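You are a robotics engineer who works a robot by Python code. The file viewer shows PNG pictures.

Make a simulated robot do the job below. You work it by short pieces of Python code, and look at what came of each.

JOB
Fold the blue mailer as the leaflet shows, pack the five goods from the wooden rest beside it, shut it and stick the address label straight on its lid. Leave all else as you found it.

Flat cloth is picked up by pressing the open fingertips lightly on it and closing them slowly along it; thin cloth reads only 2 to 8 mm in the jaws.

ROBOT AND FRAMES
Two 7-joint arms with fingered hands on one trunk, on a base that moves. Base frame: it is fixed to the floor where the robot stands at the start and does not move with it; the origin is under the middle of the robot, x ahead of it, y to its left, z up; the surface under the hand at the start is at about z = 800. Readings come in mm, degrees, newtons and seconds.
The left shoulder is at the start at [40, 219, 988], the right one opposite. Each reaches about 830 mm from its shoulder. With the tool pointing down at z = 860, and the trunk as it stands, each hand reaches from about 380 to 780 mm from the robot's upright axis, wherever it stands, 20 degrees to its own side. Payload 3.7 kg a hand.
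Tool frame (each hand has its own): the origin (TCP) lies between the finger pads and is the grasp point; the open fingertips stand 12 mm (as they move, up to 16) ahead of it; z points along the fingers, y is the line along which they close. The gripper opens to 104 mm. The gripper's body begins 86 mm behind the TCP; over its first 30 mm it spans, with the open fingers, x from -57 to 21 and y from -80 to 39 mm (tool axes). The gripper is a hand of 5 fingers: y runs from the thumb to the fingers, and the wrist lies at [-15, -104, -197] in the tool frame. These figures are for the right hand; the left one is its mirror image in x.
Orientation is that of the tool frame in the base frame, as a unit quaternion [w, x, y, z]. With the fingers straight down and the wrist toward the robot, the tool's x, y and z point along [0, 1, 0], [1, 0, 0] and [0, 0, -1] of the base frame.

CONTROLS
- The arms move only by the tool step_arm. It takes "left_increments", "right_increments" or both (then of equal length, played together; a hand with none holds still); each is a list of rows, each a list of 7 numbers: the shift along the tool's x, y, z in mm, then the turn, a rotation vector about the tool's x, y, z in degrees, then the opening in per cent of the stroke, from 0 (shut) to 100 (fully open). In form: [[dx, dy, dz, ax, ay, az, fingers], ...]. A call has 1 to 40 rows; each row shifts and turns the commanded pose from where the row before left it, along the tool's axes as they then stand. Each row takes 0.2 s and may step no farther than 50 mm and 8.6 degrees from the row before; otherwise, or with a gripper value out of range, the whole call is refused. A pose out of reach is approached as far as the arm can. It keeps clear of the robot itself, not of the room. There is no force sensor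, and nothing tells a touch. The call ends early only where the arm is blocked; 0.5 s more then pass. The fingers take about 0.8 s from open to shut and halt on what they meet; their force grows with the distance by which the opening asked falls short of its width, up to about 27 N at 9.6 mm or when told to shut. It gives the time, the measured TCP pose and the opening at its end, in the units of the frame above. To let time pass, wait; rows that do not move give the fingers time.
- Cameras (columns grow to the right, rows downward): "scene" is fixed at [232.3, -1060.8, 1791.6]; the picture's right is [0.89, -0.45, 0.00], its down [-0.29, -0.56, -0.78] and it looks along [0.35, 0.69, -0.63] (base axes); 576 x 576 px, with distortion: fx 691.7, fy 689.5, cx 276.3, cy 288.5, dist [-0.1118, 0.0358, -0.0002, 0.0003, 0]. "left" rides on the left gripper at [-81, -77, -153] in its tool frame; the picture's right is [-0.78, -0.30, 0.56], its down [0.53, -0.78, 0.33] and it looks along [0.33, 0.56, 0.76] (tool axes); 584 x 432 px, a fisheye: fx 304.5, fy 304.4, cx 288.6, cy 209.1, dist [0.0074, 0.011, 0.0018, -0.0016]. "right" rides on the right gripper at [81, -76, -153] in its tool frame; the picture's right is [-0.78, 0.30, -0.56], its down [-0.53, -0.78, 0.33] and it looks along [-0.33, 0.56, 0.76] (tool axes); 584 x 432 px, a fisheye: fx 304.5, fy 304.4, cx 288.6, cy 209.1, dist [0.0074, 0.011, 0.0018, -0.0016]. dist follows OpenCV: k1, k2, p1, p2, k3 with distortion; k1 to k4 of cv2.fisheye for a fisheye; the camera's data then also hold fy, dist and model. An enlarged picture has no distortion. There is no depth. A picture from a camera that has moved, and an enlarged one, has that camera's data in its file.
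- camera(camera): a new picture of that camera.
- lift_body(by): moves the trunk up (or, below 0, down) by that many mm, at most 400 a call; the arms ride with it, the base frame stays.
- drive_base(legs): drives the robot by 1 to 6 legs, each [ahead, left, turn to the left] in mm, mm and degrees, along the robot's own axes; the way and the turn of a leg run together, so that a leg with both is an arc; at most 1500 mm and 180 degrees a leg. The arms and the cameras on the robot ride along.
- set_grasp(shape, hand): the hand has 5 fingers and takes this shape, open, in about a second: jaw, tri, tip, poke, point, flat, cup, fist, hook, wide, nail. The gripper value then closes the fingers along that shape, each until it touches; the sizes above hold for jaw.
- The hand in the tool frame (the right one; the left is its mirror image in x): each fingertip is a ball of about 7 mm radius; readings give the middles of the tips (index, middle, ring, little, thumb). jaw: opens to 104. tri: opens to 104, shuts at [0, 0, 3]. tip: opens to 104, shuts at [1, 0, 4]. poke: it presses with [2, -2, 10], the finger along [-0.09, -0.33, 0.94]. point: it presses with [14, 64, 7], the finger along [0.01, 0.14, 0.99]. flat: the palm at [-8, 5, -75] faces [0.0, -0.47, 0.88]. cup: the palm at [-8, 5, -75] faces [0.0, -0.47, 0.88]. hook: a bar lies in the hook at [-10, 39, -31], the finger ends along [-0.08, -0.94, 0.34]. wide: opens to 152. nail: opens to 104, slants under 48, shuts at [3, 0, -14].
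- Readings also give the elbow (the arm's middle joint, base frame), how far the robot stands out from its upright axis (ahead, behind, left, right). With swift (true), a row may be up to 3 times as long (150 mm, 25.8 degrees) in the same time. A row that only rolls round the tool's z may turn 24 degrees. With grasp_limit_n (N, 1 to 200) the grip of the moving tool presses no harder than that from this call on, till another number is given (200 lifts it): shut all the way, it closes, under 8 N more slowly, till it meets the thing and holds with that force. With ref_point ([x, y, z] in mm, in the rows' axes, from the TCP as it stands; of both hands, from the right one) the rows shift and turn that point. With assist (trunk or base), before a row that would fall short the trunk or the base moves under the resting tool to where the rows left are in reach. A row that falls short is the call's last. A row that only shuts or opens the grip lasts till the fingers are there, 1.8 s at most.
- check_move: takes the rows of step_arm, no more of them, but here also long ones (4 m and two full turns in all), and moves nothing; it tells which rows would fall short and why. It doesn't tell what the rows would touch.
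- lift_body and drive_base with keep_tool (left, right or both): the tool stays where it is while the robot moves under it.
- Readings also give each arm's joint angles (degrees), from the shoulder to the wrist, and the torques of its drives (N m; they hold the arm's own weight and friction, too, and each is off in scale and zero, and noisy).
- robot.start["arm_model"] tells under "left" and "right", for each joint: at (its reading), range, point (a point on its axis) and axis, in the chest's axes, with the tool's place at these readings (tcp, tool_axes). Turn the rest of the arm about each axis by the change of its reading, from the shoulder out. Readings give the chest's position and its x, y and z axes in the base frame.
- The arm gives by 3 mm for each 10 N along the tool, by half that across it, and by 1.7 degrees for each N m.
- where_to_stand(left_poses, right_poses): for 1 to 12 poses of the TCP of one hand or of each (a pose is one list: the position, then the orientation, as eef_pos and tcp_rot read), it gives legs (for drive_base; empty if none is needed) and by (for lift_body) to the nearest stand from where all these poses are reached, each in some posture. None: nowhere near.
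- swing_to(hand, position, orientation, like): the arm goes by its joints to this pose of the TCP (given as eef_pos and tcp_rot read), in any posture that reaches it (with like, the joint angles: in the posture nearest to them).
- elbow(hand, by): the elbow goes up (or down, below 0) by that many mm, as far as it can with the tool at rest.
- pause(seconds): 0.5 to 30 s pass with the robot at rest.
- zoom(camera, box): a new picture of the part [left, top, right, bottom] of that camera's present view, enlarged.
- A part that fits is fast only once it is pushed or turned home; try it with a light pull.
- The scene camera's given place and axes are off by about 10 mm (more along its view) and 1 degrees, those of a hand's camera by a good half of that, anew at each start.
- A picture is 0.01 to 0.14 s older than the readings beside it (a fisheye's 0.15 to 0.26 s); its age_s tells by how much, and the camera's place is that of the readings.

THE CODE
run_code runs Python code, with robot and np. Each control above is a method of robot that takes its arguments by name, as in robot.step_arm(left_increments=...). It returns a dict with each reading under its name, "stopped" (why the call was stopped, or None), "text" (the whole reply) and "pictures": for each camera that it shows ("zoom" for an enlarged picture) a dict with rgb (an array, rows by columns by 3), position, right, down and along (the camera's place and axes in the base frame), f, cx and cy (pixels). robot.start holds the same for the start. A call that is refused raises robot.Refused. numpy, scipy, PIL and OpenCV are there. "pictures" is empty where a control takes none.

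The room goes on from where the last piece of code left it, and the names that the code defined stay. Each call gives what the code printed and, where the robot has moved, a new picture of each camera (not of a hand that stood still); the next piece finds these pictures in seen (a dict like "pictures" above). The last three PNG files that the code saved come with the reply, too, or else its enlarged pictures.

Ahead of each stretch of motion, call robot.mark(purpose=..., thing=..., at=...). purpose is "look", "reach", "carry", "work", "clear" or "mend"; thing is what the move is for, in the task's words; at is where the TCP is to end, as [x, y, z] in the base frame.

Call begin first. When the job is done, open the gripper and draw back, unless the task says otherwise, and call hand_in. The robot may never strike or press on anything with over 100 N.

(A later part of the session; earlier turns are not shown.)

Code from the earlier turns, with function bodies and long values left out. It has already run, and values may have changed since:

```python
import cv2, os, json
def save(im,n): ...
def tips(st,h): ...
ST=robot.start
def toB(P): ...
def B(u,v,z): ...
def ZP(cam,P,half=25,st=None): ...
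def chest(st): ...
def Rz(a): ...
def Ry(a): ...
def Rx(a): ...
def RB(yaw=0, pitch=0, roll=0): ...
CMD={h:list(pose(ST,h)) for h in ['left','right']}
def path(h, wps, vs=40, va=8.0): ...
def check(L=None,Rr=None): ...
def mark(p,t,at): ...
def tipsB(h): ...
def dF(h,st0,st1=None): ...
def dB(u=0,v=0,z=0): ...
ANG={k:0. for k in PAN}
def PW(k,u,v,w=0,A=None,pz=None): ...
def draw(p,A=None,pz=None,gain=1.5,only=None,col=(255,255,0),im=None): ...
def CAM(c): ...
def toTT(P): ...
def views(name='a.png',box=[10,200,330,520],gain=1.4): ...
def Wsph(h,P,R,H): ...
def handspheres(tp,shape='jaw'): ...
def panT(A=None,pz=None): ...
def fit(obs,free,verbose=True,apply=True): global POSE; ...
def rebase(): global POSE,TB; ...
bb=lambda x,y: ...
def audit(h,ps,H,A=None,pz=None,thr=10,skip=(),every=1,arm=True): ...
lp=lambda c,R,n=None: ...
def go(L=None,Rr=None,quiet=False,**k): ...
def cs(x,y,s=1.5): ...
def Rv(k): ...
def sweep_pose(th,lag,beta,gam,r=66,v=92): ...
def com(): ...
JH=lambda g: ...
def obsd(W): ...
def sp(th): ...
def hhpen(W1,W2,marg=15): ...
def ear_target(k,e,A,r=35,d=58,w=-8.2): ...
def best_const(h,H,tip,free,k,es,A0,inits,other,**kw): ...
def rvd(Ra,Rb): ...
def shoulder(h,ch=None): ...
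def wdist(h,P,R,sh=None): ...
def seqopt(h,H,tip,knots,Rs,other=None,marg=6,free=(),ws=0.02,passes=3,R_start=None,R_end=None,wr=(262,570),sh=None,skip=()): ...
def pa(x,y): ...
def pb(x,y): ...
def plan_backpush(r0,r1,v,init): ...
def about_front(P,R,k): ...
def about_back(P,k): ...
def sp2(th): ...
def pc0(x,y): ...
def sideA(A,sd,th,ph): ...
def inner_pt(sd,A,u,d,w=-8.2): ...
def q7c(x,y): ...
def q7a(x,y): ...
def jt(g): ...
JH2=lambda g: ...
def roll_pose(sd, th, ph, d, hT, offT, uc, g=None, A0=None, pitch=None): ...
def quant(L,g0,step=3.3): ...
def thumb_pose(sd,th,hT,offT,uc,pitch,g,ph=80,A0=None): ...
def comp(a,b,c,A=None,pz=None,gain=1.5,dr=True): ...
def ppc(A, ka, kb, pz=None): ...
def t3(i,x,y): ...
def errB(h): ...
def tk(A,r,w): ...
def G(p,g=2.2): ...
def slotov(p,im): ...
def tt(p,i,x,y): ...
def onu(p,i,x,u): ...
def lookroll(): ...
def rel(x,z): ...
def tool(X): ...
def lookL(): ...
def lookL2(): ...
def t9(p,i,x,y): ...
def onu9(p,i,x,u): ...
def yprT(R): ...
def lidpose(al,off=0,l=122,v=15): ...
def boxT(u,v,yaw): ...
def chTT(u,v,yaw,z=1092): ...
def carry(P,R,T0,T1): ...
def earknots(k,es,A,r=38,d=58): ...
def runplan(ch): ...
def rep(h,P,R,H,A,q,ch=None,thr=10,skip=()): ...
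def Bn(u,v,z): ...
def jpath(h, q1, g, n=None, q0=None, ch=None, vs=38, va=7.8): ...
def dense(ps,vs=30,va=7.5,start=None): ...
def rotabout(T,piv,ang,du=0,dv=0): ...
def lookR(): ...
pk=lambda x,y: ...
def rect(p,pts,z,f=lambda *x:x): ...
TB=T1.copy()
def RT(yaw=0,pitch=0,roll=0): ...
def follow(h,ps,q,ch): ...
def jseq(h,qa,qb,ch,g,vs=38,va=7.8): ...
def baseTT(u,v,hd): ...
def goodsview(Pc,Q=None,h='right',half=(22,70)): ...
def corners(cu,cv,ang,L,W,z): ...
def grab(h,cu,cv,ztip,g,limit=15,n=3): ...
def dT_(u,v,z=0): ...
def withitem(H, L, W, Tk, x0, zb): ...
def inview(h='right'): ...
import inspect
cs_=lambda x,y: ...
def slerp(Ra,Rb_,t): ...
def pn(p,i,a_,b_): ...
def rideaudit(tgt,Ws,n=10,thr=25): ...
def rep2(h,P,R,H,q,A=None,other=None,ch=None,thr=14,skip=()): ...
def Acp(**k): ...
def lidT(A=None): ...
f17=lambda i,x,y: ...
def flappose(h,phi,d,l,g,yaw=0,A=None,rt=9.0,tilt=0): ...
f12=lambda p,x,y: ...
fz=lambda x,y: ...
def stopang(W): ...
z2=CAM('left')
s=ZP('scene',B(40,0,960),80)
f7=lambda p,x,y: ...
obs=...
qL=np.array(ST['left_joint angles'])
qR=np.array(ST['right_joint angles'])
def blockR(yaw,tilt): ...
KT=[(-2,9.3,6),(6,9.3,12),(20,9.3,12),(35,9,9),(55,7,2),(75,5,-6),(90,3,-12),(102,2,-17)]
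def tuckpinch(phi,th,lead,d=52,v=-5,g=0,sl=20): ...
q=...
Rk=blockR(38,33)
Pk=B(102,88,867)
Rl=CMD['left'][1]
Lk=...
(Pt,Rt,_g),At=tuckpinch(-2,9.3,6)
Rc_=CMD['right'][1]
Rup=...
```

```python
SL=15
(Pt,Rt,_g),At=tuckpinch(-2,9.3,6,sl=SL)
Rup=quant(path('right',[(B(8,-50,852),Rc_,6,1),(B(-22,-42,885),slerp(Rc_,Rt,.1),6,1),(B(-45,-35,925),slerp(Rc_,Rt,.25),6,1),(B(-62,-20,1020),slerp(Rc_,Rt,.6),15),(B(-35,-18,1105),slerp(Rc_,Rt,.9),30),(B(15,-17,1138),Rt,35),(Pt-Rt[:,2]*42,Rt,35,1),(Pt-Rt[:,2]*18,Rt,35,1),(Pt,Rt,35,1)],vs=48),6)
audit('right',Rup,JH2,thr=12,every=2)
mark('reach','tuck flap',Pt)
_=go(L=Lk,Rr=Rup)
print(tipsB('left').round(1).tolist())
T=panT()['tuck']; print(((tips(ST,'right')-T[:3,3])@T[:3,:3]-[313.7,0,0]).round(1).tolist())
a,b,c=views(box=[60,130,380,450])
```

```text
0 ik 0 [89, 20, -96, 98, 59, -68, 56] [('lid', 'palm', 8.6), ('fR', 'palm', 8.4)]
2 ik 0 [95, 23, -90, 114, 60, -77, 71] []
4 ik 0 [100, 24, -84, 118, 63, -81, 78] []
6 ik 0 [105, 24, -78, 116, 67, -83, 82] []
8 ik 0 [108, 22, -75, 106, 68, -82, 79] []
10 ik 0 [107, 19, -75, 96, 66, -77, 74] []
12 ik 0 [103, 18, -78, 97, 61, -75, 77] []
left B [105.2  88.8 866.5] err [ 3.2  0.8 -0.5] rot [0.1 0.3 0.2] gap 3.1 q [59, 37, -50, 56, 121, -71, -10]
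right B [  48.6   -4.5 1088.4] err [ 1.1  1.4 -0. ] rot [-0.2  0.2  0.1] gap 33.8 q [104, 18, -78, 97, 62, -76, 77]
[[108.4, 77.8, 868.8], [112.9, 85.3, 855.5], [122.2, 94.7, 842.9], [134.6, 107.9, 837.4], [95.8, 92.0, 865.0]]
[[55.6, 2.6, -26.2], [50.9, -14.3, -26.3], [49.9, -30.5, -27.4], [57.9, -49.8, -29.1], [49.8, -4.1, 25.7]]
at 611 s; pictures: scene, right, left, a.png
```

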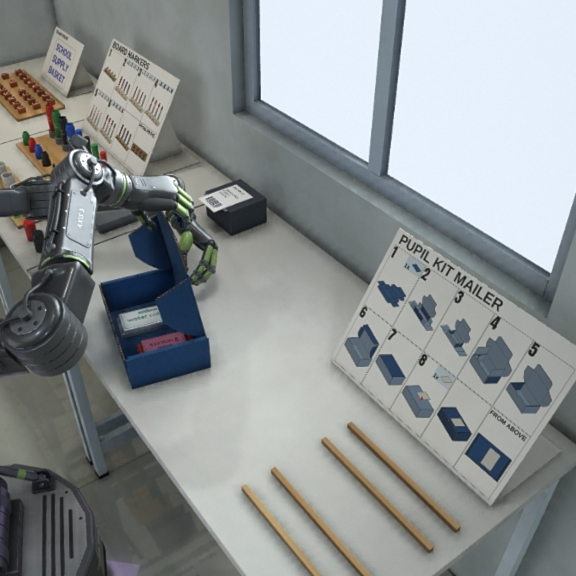

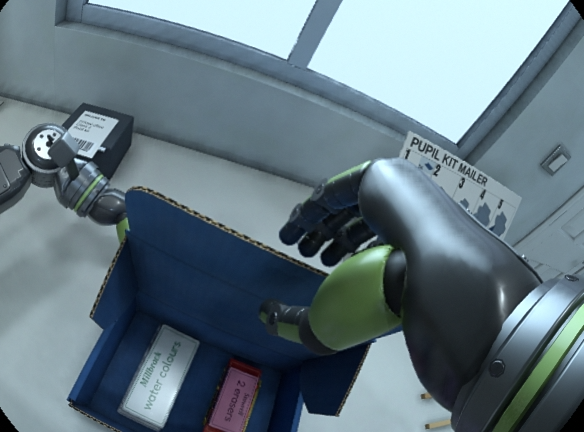

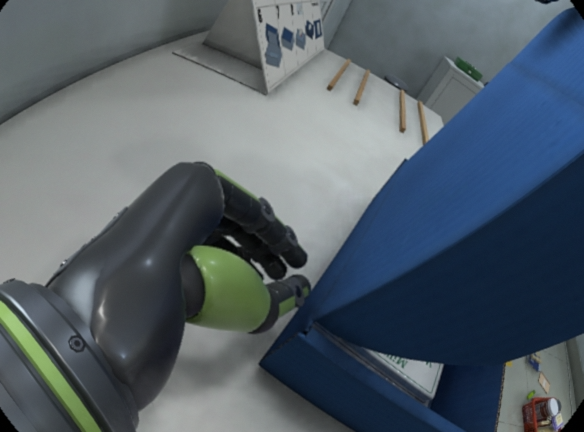

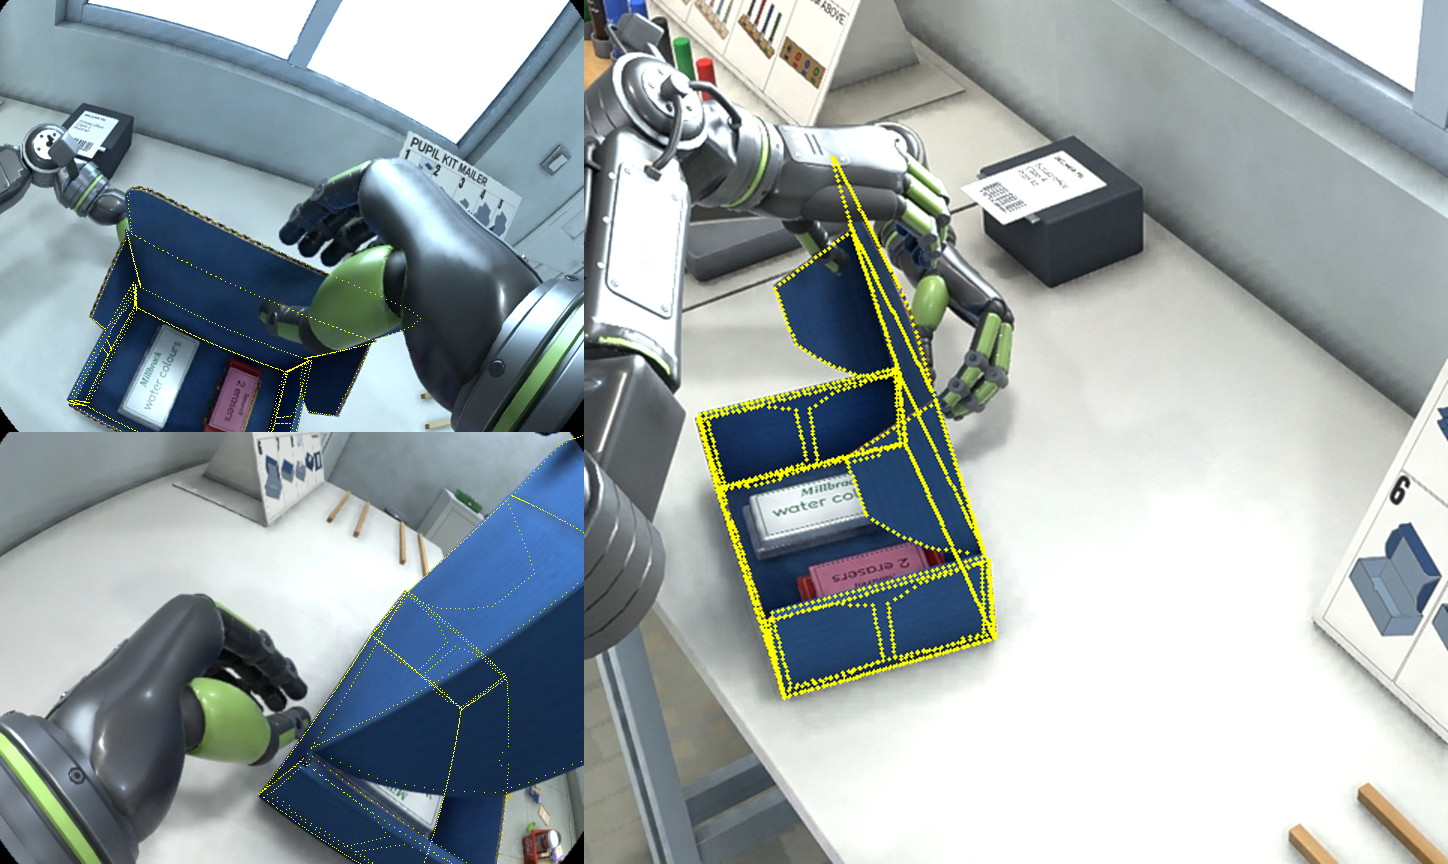

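```python
Pk2=Pk+dB(-4.5,0,0)
mark('work','tuck flap',tuckpinch(35,9,9,sl=SL)[0][0])
_=go(L=path('left',[(Pk2,Rk,3,2)]),Rr=path('right',[(Pt,Rt,35,1),(Pt,Rt,0,1)]))
stR0=ST; print(np.round(ST['right_fingertips'],1).tolist())
T1=[tuckpinch(*k,sl=SL)[0] for k in [(1,10,10),(6,10.5,12),(13,10.5,12),(21,10,12),(28,9.5,11),(35,9,9)]]
T1d,ix=dense(T1,start=(CMD['right'][0],CMD['right'][1],0))
_=go(Rr=T1d+[T1d[-1]])
print(dF('right',stR0), np.round(ST['right_fingertips'],1).tolist())
ANG.update(tuck=35,lid=9.4)
a,b,c=views(box=[60,130,380,450])
```

```text
left B [ 98.6  87.1 866.2] err [ 1.1 -0.9 -0.8] rot [0.1 0.1 0.1] gap 3.1 q [58, 38, -50, 58, 121, -70, -9]
right B [  48.5   -4.2 1088.3] err [ 1.   1.7 -0.1] rot [-0.2  0.2  0.1] gap 15.5 q [104, 18, -78, 97, 62, -76, 77]
[[5.9, 13.1, 4.7], [-11.1, 16.2, 4.0], [-28.0, 14.6, 0.7], [-43.0, 18.5, -11.9], [0.3, -16.4, 3.4]]
right B [  13.2   -3.6 1076.9] err [-3.7  2.3  3.8] rot [-0.3 -0.   0.6] gap 0.0 q [96, 24, -92, 126, 3, -81, 102]
[-0.6 -3.7 -5.9] [[6.3, 4.3, 5.0], [-10.6, 3.6, 3.5], [-28.3, 1.6, -0.7], [-43.5, 4.3, -11.5], [-0.1, -8.0, 2.8]]
at 614 s; pictures: scene, right, left, a.png
```

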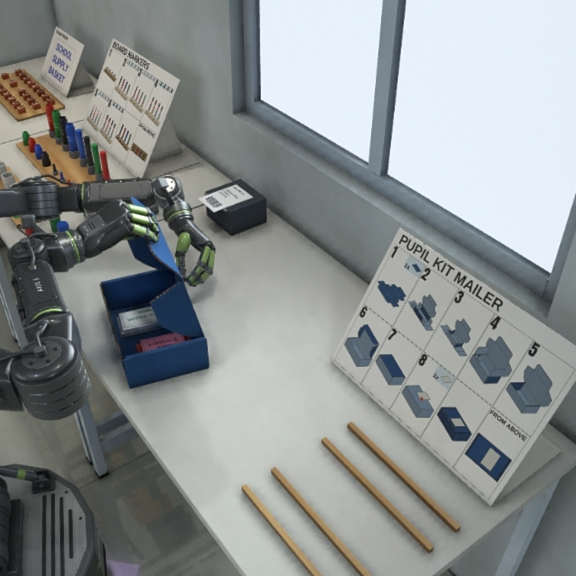

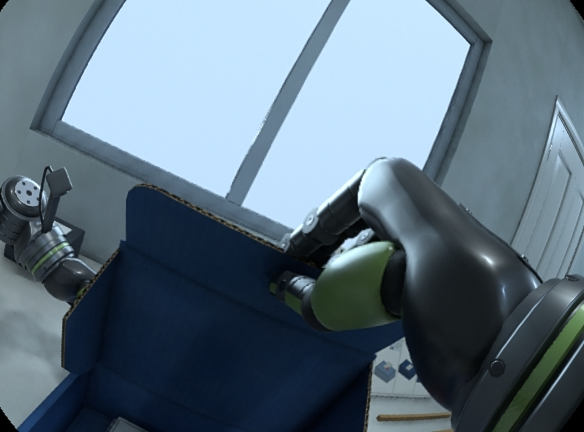

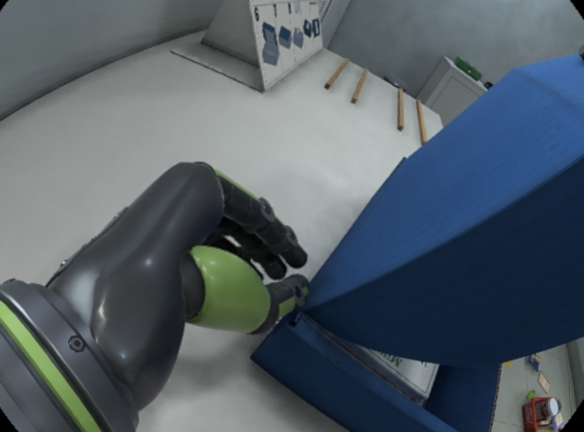

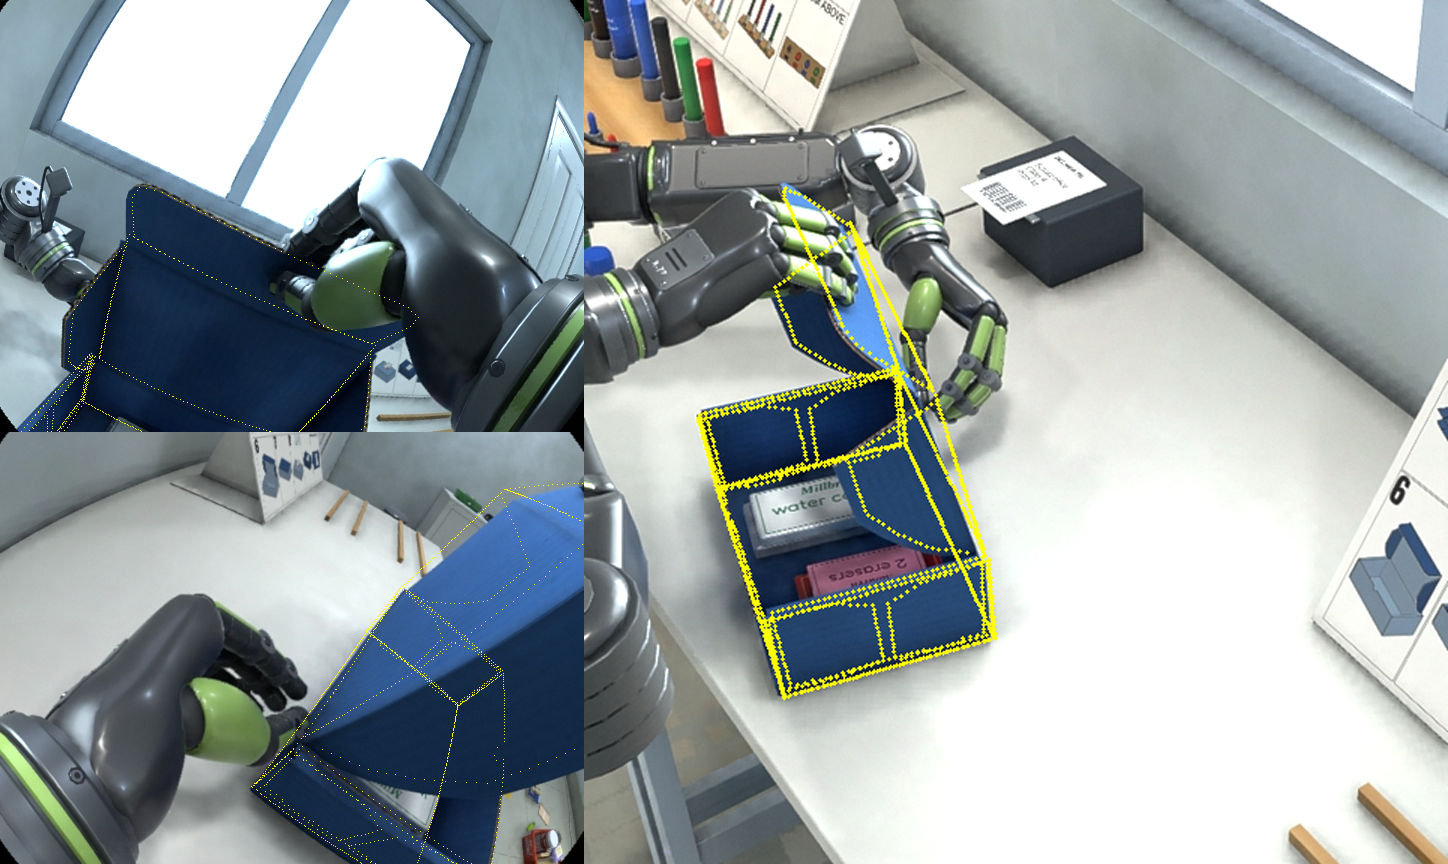

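```python
T2=[tuckpinch(*k,sl=SL)[0] for k in [(45,8,6),(55,7,2),(65,6,-2),(75,5,-6),(85,4,-10),(93,3,-13)]]
T2d,ix=dense(T2,start=(CMD['right'][0],CMD['right'][1],0))
mark('work','tuck flap',T2[-1][0])
_=go(Rr=T2d+[T2d[-1]])
print(dF('right',stR0), np.round(ST['right_fingertips'],1).tolist())
ANG.update(tuck=93,lid=3.4)
a,b,c=views(box=[60,130,380,450])
s=ZP('scene',B(40,0,990),75)
save(cv2.resize(draw(s,gain=1.4,only=('lid','tuck','fR','fL')),(1200,1200),interpolation=cv2.INTER_CUBIC),'b.png')
```

```text
right B [  14.6   -3.1 1032.7] err [-2.3  2.8  2.3] rot [-0.6 -0.6  0.2] gap 0.0 q [82, 20, -111, 116, -51, -88, 113]
[-9.3 -6.2 -8.8] [[5.8, 2.2, 3.1], [-10.6, 3.6, 3.5], [-28.6, 4.7, 0.3], [-43.0, 2.5, -11.8], [0.3, -8.9, 3.3]]
at 616 s; pictures: scene, right, a.png, b.png
```

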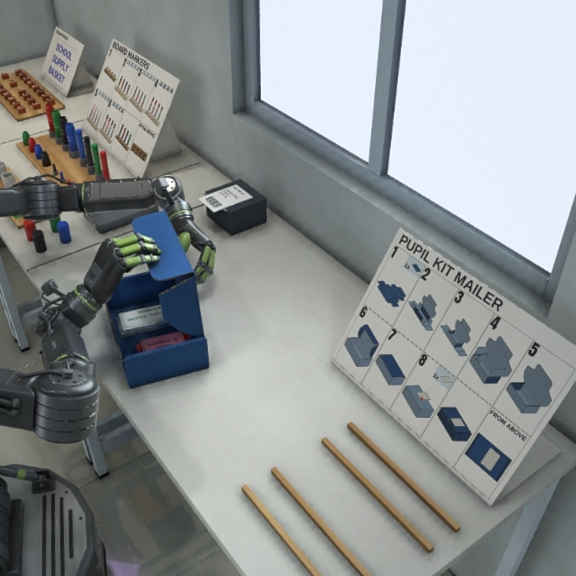

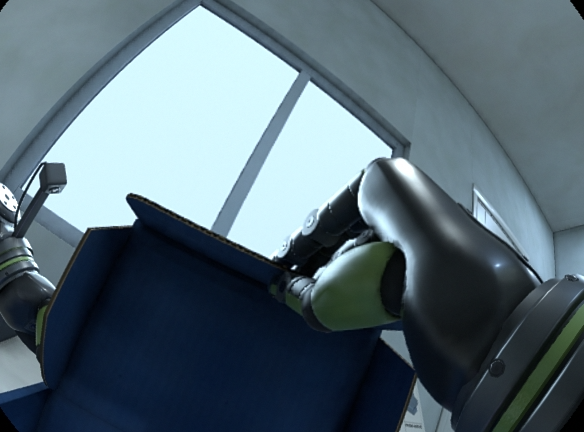

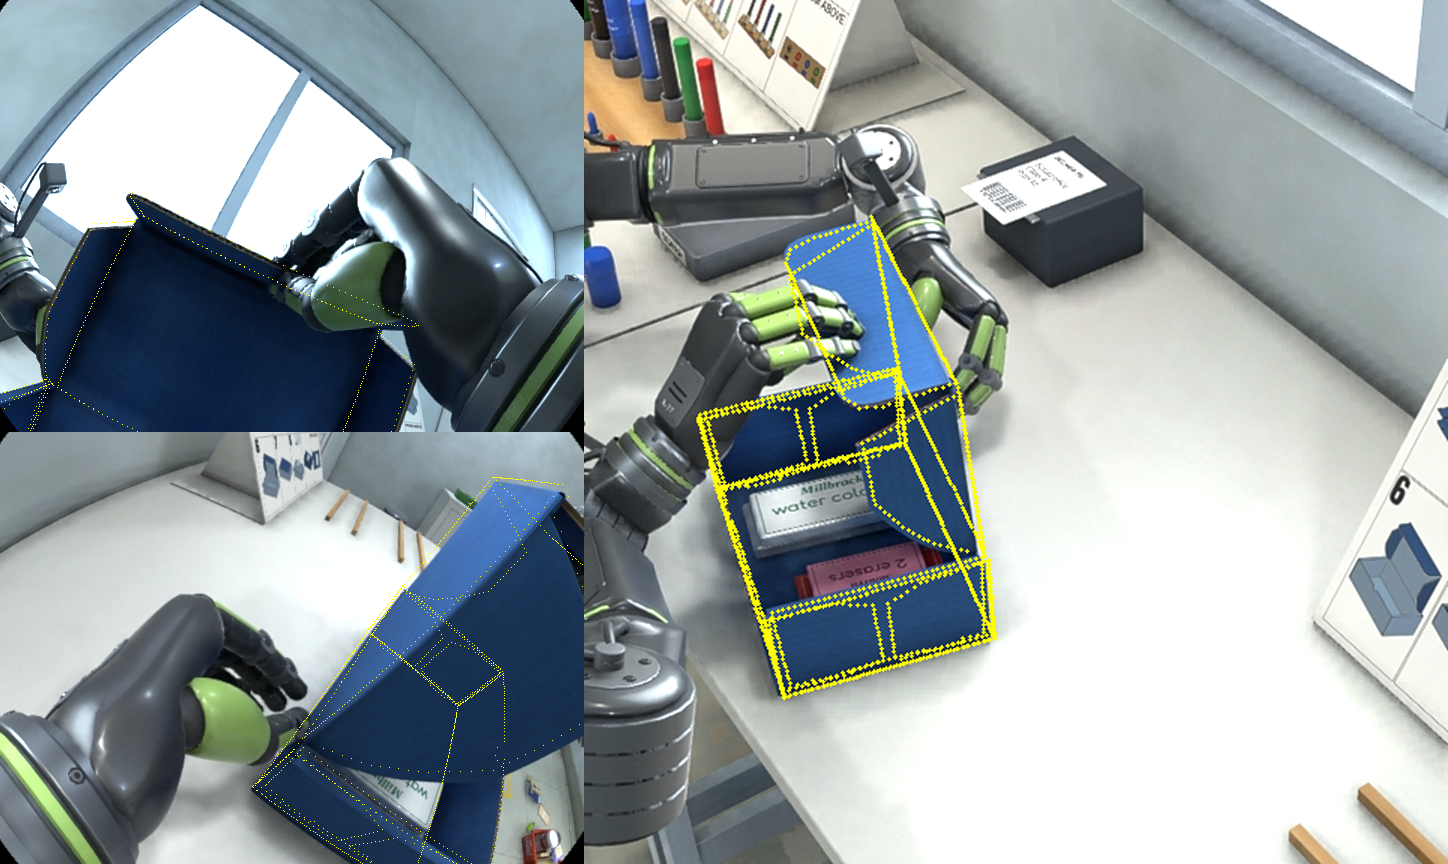

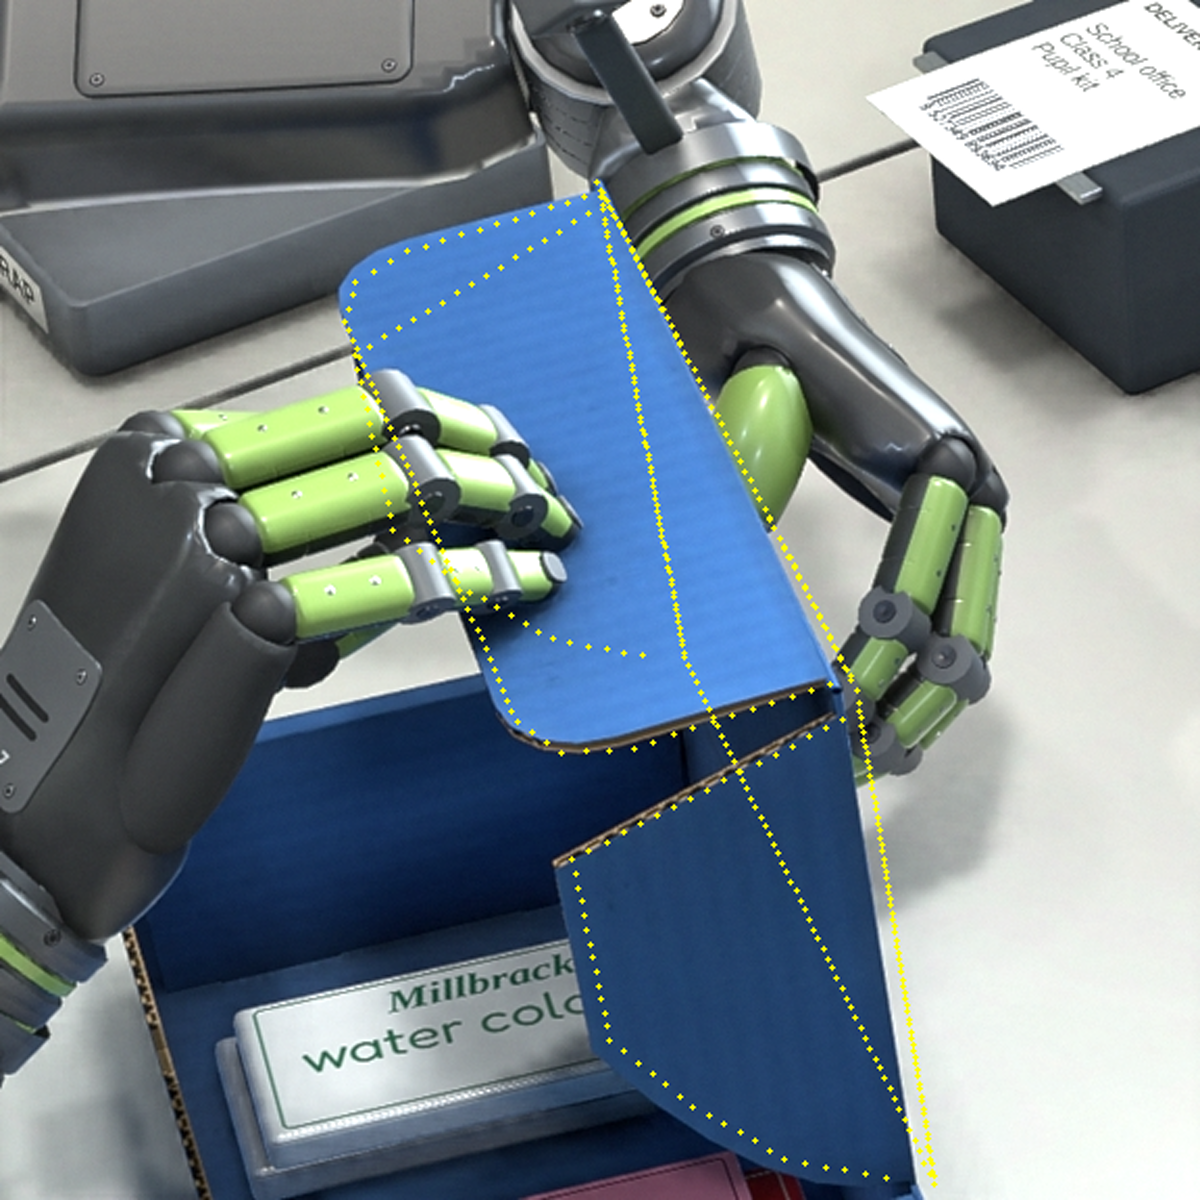

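```python
T3=[tuckpinch(*k,sl=SL)[0] for k in [(100,2,-17),(106,2,-22),(106,2,-22),(95,4,-19),(82,6,-14),(70,8,-11),(60,9,-9)]]
T3d,ix=dense(T3,start=(CMD['right'][0],CMD['right'][1],0))
T3d+=[(T3[-1][0],T3[-1][1],50)]
_=go(Rr=T3d)
ANG.update(tuck=53,lid=9.7)
a,b,c=views(box=[60,130,380,450])
s=ZP('scene',B(30,0,990),75)
save(cv2.resize(draw(s,gain=1.4,only=('lid','tuck','fR','fL')),(1200,1200),interpolation=cv2.INTER_CUBIC),'b.png')
```

```text
right B [   5.6   -2.6 1053.7] err [ 1.4  3.3 -0.3] rot [-0.2  0.1  0.1] gap 51.9 q [90, 23, -97, 128, -13, -85, 103]
at 619 s; pictures: scene, right, a.png, b.png
```

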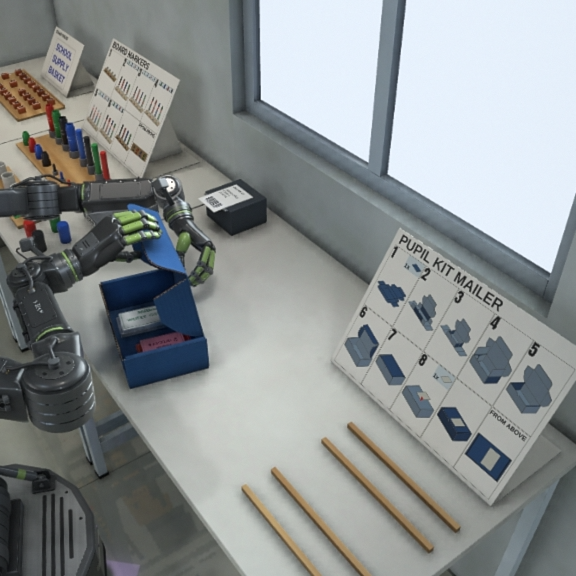

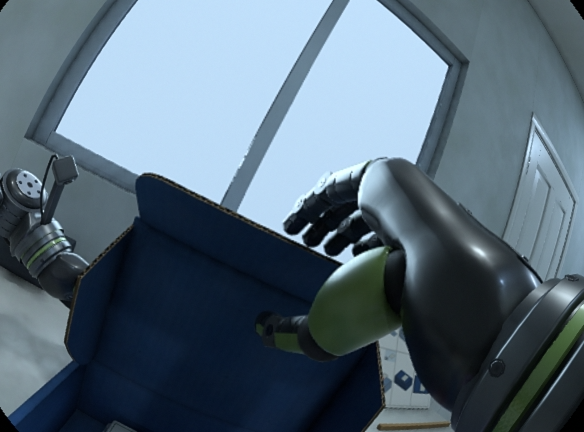

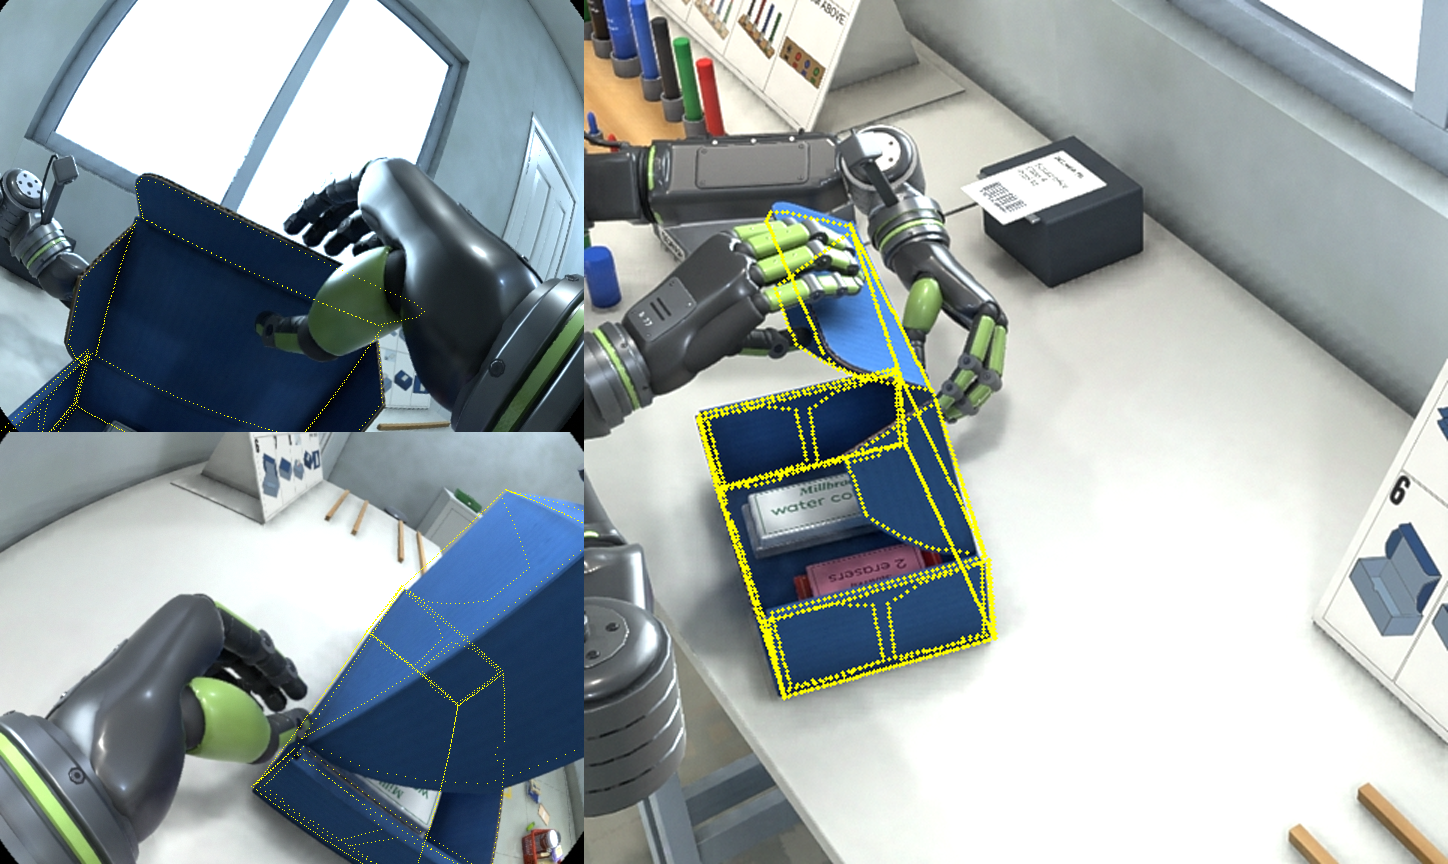

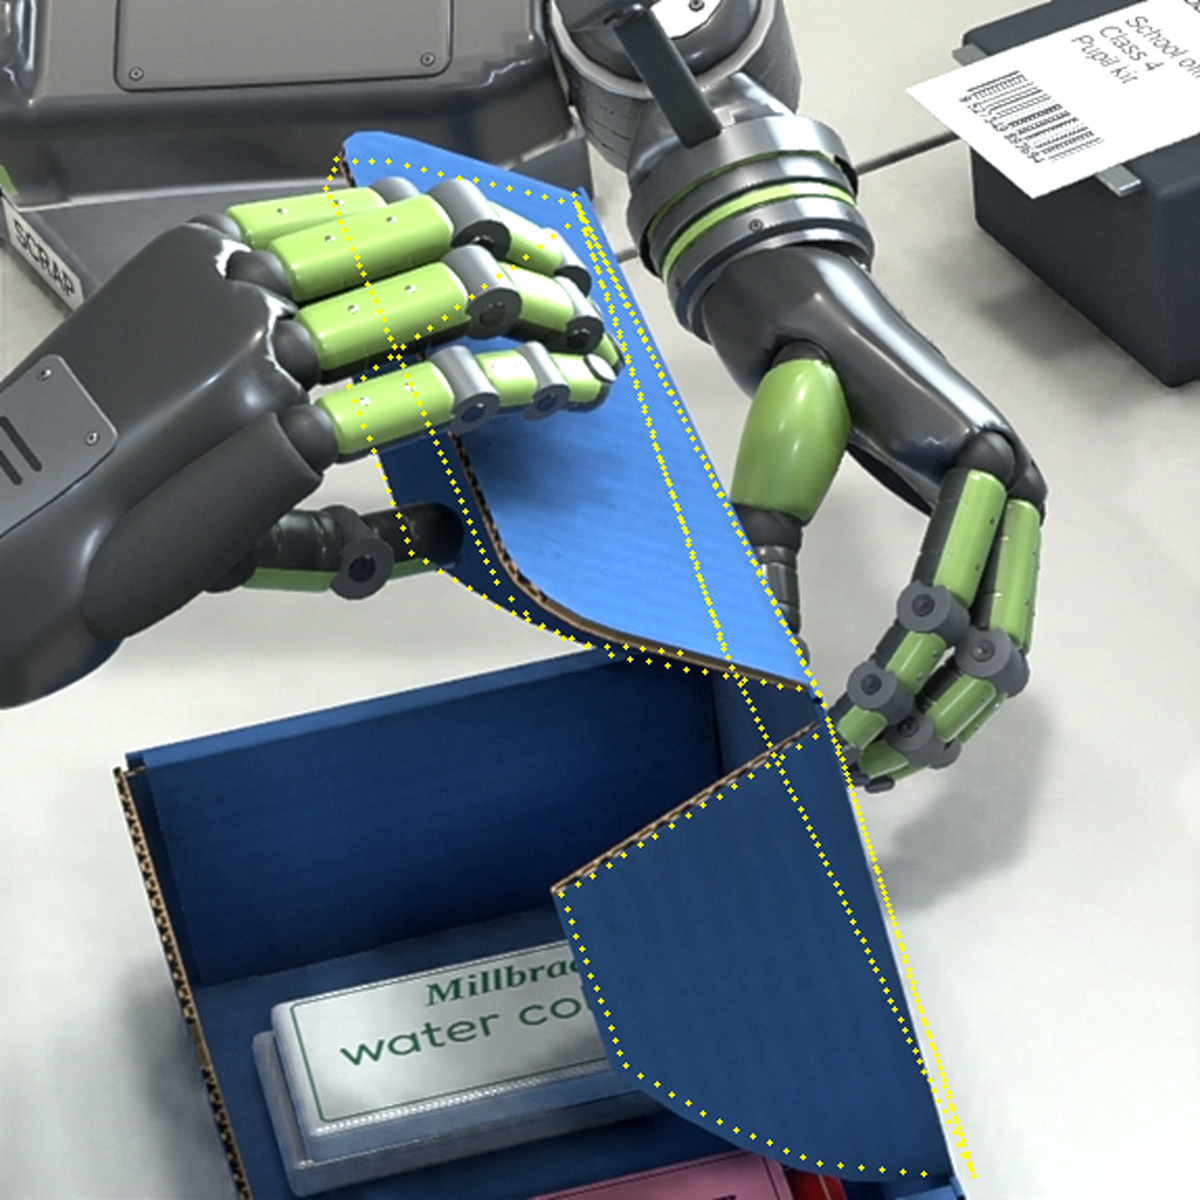

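```python
s1=ZP('scene',B(0,-120,850),42); s2=ZP('scene',B(-30,100,880),42)
save(np.hstack([cv2.resize(G(s1,1.5),(900,900),interpolation=cv2.INTER_CUBIC),cv2.resize(G(s2,1.5),(900,900),interpolation=cv2.INTER_CUBIC)]),'b.png')
z2=ZP('left',B(60,118,885),70)
save(cv2.resize(G(z2,2.2),(900,900),interpolation=cv2.INTER_CUBIC),'c.png')
```

```text
at 619 s; pictures: b.png, c.png
```

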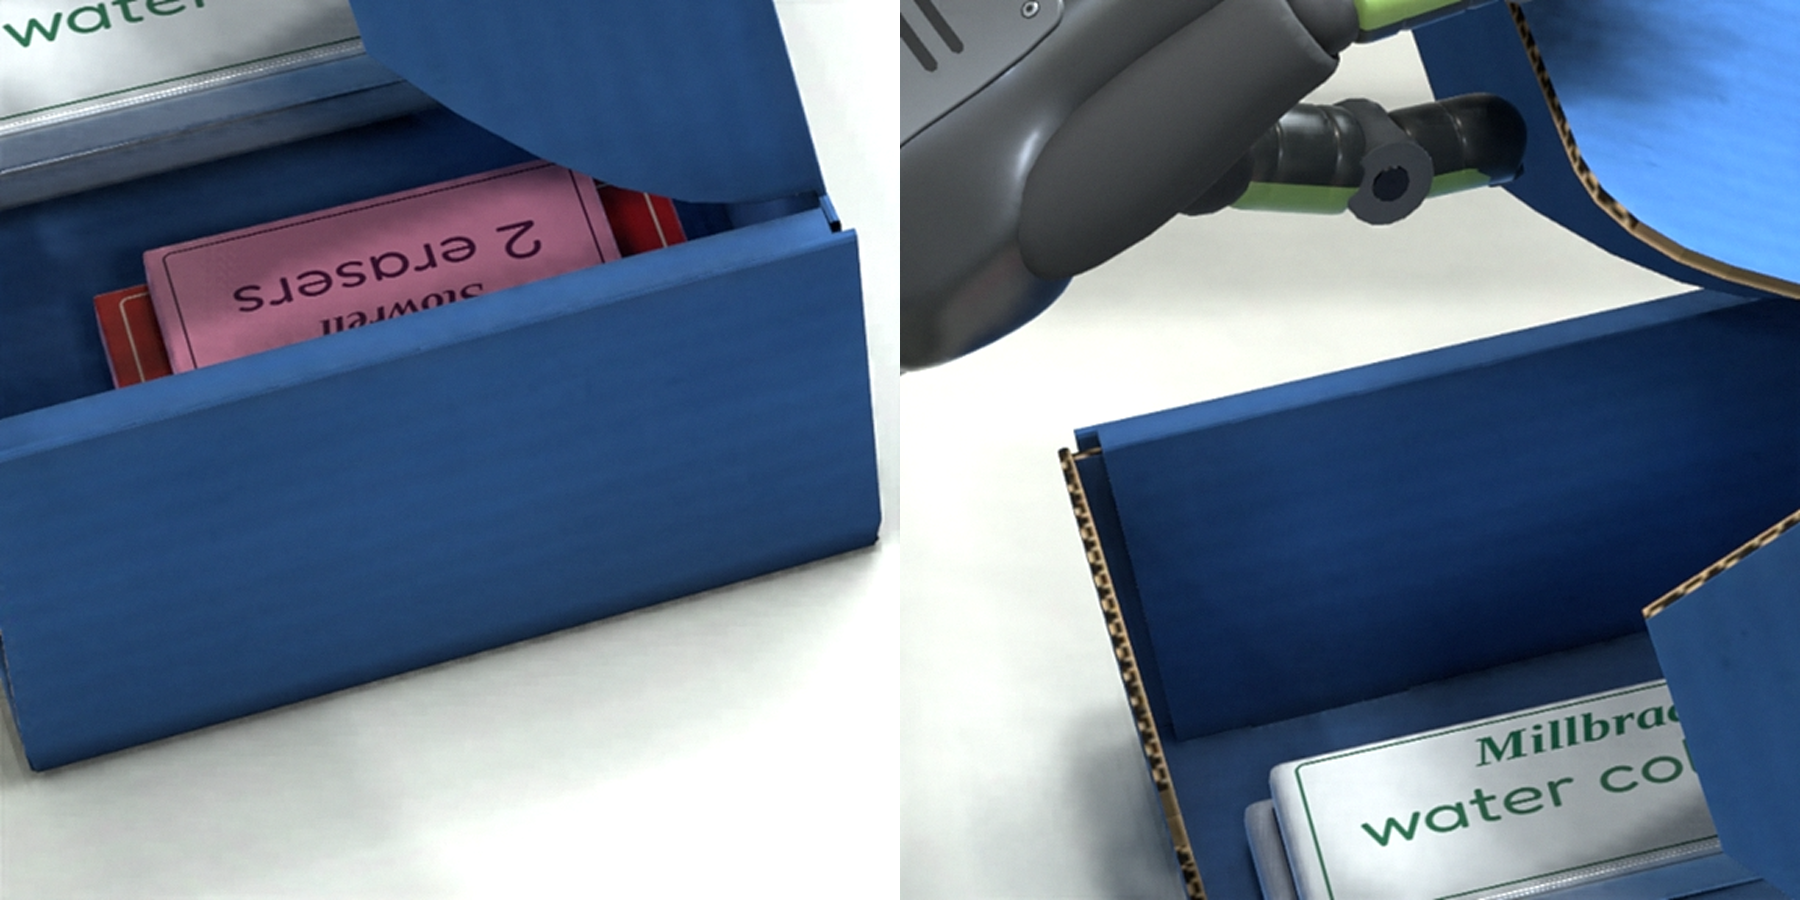

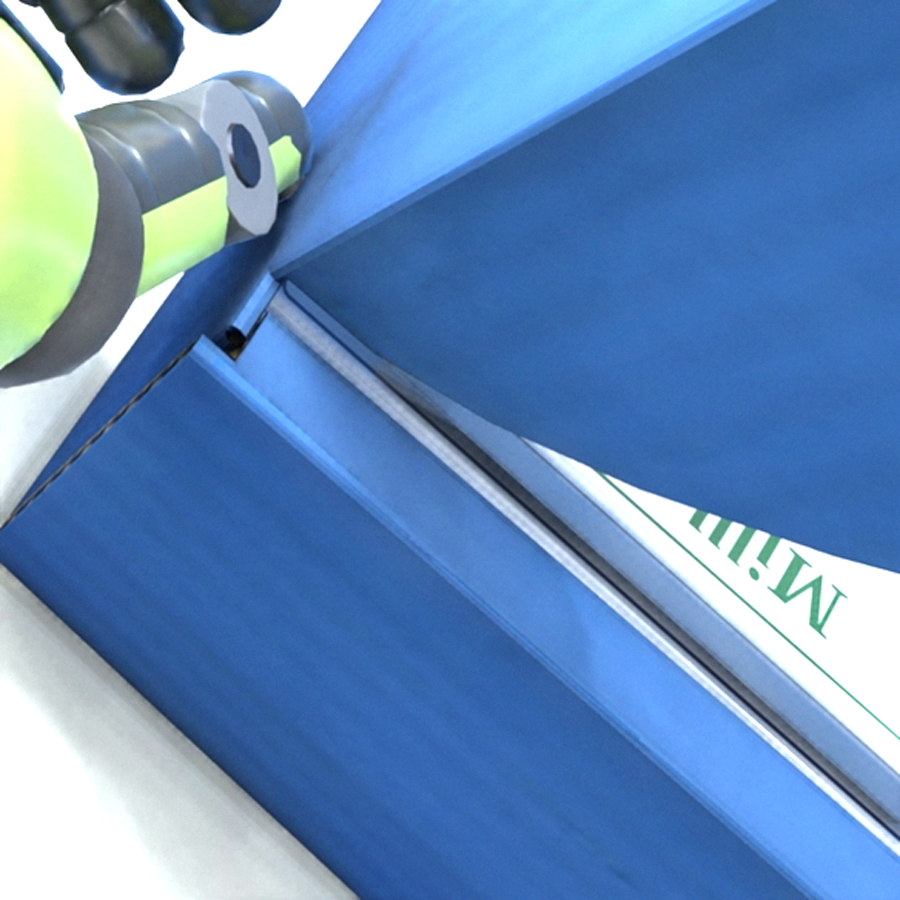

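```python
obs=[(s1,t9(s1,0,856,231),'oR',(80.5,-202.5)),(s1,t9(s1,0,879,539),'oR',(80.5,-123.3,-1)),(s1,t9(s1,0,33,770),'oR',(-80.5,-123.3,-1)),(s1,t9(s1,0,825,196),'back',(158,-113)),
(s2,t9(s2,1,1076,431),'oL',(-80.5,202.5)),(s2,t9(s2,1,1064,452),'front',(-158,121)),(s2,t9(s2,1,1644,613),'fR',(282.5,-182)),(z2,t9(z2,0,198,340),'oL',(80.5,202.5)),(z2,t9(z2,0,272,275),'back',(158,113)),
(s,f12(s,820,700),'lid',(313.7,-113)),(s,f12(s,582,188),'lid',(313.7,113)),(s,f12(s,343,150),'tuck',(386.5,86)),(s,f12(s,512,578),'tuck',(386.5,-86))]
_=fit(obs,['u','v','yaw','lid','back','front','fR','tuck']); rebase()
print(toTT(TB[:3,3]), toB(tips(ST,'left')[4]))
print('hinge',toB(PW('back',158,0)),'front top',toB(PW('front',-158,50)))
GC=50; THM=np.array([0,-(0.52*GC+8),2.5])
def closepose(th,phi,d,pitch=32,v=10,sl=8,g=GC,rt=8.5,back=None):
    bk=ANG['back'] if back is None else back
    A=Acp(lid=th+90-bk,tuck=phi,back=bk); X=PW('tuck',313.7+d,v,-rt,A); R=RB(0,pitch,0)@Ry(sl)
    return (X-R@np.array([0,-(0.52*g+8),2.5]),R,g),A
KC=[(9,47,44),(20,50,44),(32,53,44),(43,57,44),(51,64,44),(55,75,44),(57,88,43),(59,98,42),(62,103,41),(66,102,40),(70,100,38),(74,98,30)]
q=np.array(ST['right_joint angles'])
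for k in KC:
    (P,R,g),A=closepose(*k); tip=toB(PW('tuck',386.5,0,0,A)); print(k,'TCP',toB(P).round(),'tip',tip[[0,2]].round(),end=' '); q=rep2('right',P,R,JH2(g),q,A=A,thr=14)
```

```text
{'u': -1.8, 'v': 2.0, 'yaw': -0.5, 'lid': 5.9, 'back': 91.4, 'front': 87.4, 'fR': 93.0, 'tuck': 50.0} res [1.  0.6 0.2 0.7 0.9 1.  0.5 2.4 1.4 0.5 0.8 1.7 6.1]
[-55.4  20.3   0. ] [ 88.8  89.3 864.9]
hinge [ 77.6   0.  879.9] front top [-83.1  50.  879.8]
(9, 47, 44) TCP [  49.   10. 1085.] tip [  -7. 1074.] [4, 32, 7] ik 0 [98, 14, -79, 107, 34, -85, 84] 396 [('tuck', 'thumbT', -1.2)] 
(20, 50, 44) TCP [  13.   10. 1069.] tip [ -44. 1051.] [4, 32, 7] ik 0 [97, 14, -80, 115, 32, -90, 89] 362 [('tuck', 'thumbT', -2.1)] 
(32, 53, 44) TCP [ -21.   10. 1044.] tip [ -77. 1018.] [4, 32, 7] ik 0 [95, 14, -82, 123, 30, -96, 94] 330 [('tuck', 'thumbT', -2.9)] 
(43, 57, 44) TCP [ -46.   10. 1015.] tip [-100.  981.] [4, 32, 7] ik 0 [93, 14, -85, 128, 26, -100, 98] 305 [('tuck', 'thumbT', -3.5)] 
(51, 64, 44) TCP [-59.  10. 987.] tip [-109.  947.] [4, 32, 7] ik 0 [90, 13, -89, 131, 22, -102, 101] 293 [('tuck', 'thumbT', -3.8)] 
(55, 75, 44) TCP [-62.  10. 968.] tip [-106.  922.] [4, 32, 7] ik 0 [88, 13, -92, 131, 18, -102, 102] 292 [('lid', 'middleT', 10.6), ('tuck', 'thumbT', -3.9)] 
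(57, 88, 43) TCP [-57.  10. 954.] tip [-95. 905.] [4, 32, 7] ik 0 [87, 13, -94, 130, 16, -101, 103] 296 [('lid', 'middleT', 7.1), ('tuck', 'thumbT', -3.7)] 
(59, 98, 42) TCP [-53.  10. 945.] tip [-84. 893.] [4, 32, 7] ik 0 [86, 13, -95, 129, 14, -99, 103] 300 [('lid', 'middleT', 5.8), ('tuck', 'thumbT', -3.3)] 
(62, 103, 41) TCP [-51.  10. 936.] tip [-79. 883.] [4, 32, 7] ik 0 [85, 13, -97, 128, 13, -99, 104] 303 [('lid', 'middleT', 4.7), ('tuck', 'thumbT', -3.0)] 
(66, 102, 40) TCP [-54.  10. 926.] tip [-80. 872.] [4, 32, 7] ik 0 [84, 13, -98, 128, 11, -99, 105] 303 [('lid', 'middleT', 2.8), ('tuck', 'thumbT', -2.8)] 
(70, 100, 38) TCP [-56.  10. 917.] tip [-81. 861.] [4, 32, 7] ik 0 [83, 13, -99, 128, 10, -99, 105] 302 [('front', 'thumbT', 5.8), ('lid', 'middleT', 1.6), ('tuck', 'thumbT', -2.7)] 
(74, 98, 30) TCP [-57.  10. 914.] tip [-82. 851.] [4, 32, 7] ik 0 [83, 13, -100, 128, 9, -99, 106] 302 [('front', 'thumbT', 2.8), ('lid', 'middleT', 6.2), ('tuck', 'thumb2', -2.8)]
at 619 s; pictures: none, as the robot has not moved
```

```python
T=panT()['tuck']; tx=T[:3,0]; tn=-T[:3,2]
Pc_,Rc_=CMD['right']
(P1,R1,_g),A1=closepose(7.5,50,46,pitch=30)
U=path('right',[(Pc_+tx*42+tn*8,slerp(Rc_,R1,.2),50,1),(Pc_+tx*52+tn*42,slerp(Rc_,R1,.47),50,1),(P1+tx*34+tn*14,slerp(Rc_,R1,.74),50,1),(P1+tx*4+tn*8,R1,50,1)])
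U,ix=dense(U,vs=45,va=8.4,start=(Pc_,Rc_,50))
audit('right',U,JH2,thr=16)
KC=[(17,51,45),(27,53,44),(36,56,44),(45,60,44)]
C1=[closepose(*k,pitch=30) for k in KC]
audit('right',[x[0] for x in C1],JH2,A=[x[1] for x in C1],thr=12)
```

```text
0 ik 0 [95, 22, -90, 133, 3, -92, 99] []
1 ik 0 [100, 21, -80, 127, 22, -90, 93] []
2 ik 0 [100, 18, -79, 120, 26, -88, 91] [('tuck', 'thumbT', 9.9)]
3 ik 0 [101, 16, -79, 113, 31, -85, 87] [('tuck', 'thumbT', 11.0)]
4 ik 0 [100, 13, -78, 104, 38, -84, 83] [('tuck', 'thumbT', 6.0)]
0 ik 0 [97, 14, -78, 112, 35, -89, 87] [('tuck', 'thumbT', -2.1)]
1 ik 0 [96, 14, -80, 119, 33, -93, 91] [('tuck', 'thumbT', -2.8)]
2 ik 0 [94, 14, -82, 124, 31, -97, 94] [('tuck', 'thumbT', -3.3)]
3 ik 0 [92, 14, -85, 128, 27, -100, 98] [('tuck', 'thumbT', -3.7)]
at 619 s; pictures: none, as the robot has not moved
```

```python
mark('reach','lid',P1)
C1d,ix=dense([x[0] for x in C1],vs=20,start=U[-1])
_=go(Rr=U,quiet=True); stR0=ST
mark('work','lid (shut it)',C1[-1][0][0])
_=go(Rr=C1d+[C1d[-1]])
print(dF('right',stR0), np.round(ST['right_fingertips'],1).tolist())
ANG.update(C1[-1][1])
def closeview(name='b.png'):
    global s,z2
    s=ZP('scene',B(-20,0,915),72); z2=CAM('left')
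    save(np.hstack([cv2.resize(draw(s,gain=1.4,only=('lid','tuck','fR','front','oR')),(1100,1100),interpolation=cv2.INTER_CUBIC),np.vstack([cv2.resize(draw(z2,gain=1.7,only=('lid','tuck','fL','oL')),(743,550),interpolation=cv2.INTER_CUBIC),cv2.resize(draw(CAM('right'),gain=1.7,only=('lid','tuck','front')),(743,550),interpolation=cv2.INTER_CUBIC)])]),name)
closeview()
```

```text
right B [ -49.    12.7 1005.7] err [ 0.   3.  -0.2] rot [-0.1  0.3 -0.1] gap 52.6 q [94, 14, -86, 128, 28, -99, 100]
[ 0.3 -0.8 -2.8] [[6.3, 33.2, 4.5], [-11.6, 32.6, 4.1], [-27.5, 33.7, 0.2], [-42.1, 36.4, -12.8], [0.2, -34.3, 3.3]]
at 622 s; pictures: scene, right, b.png
```

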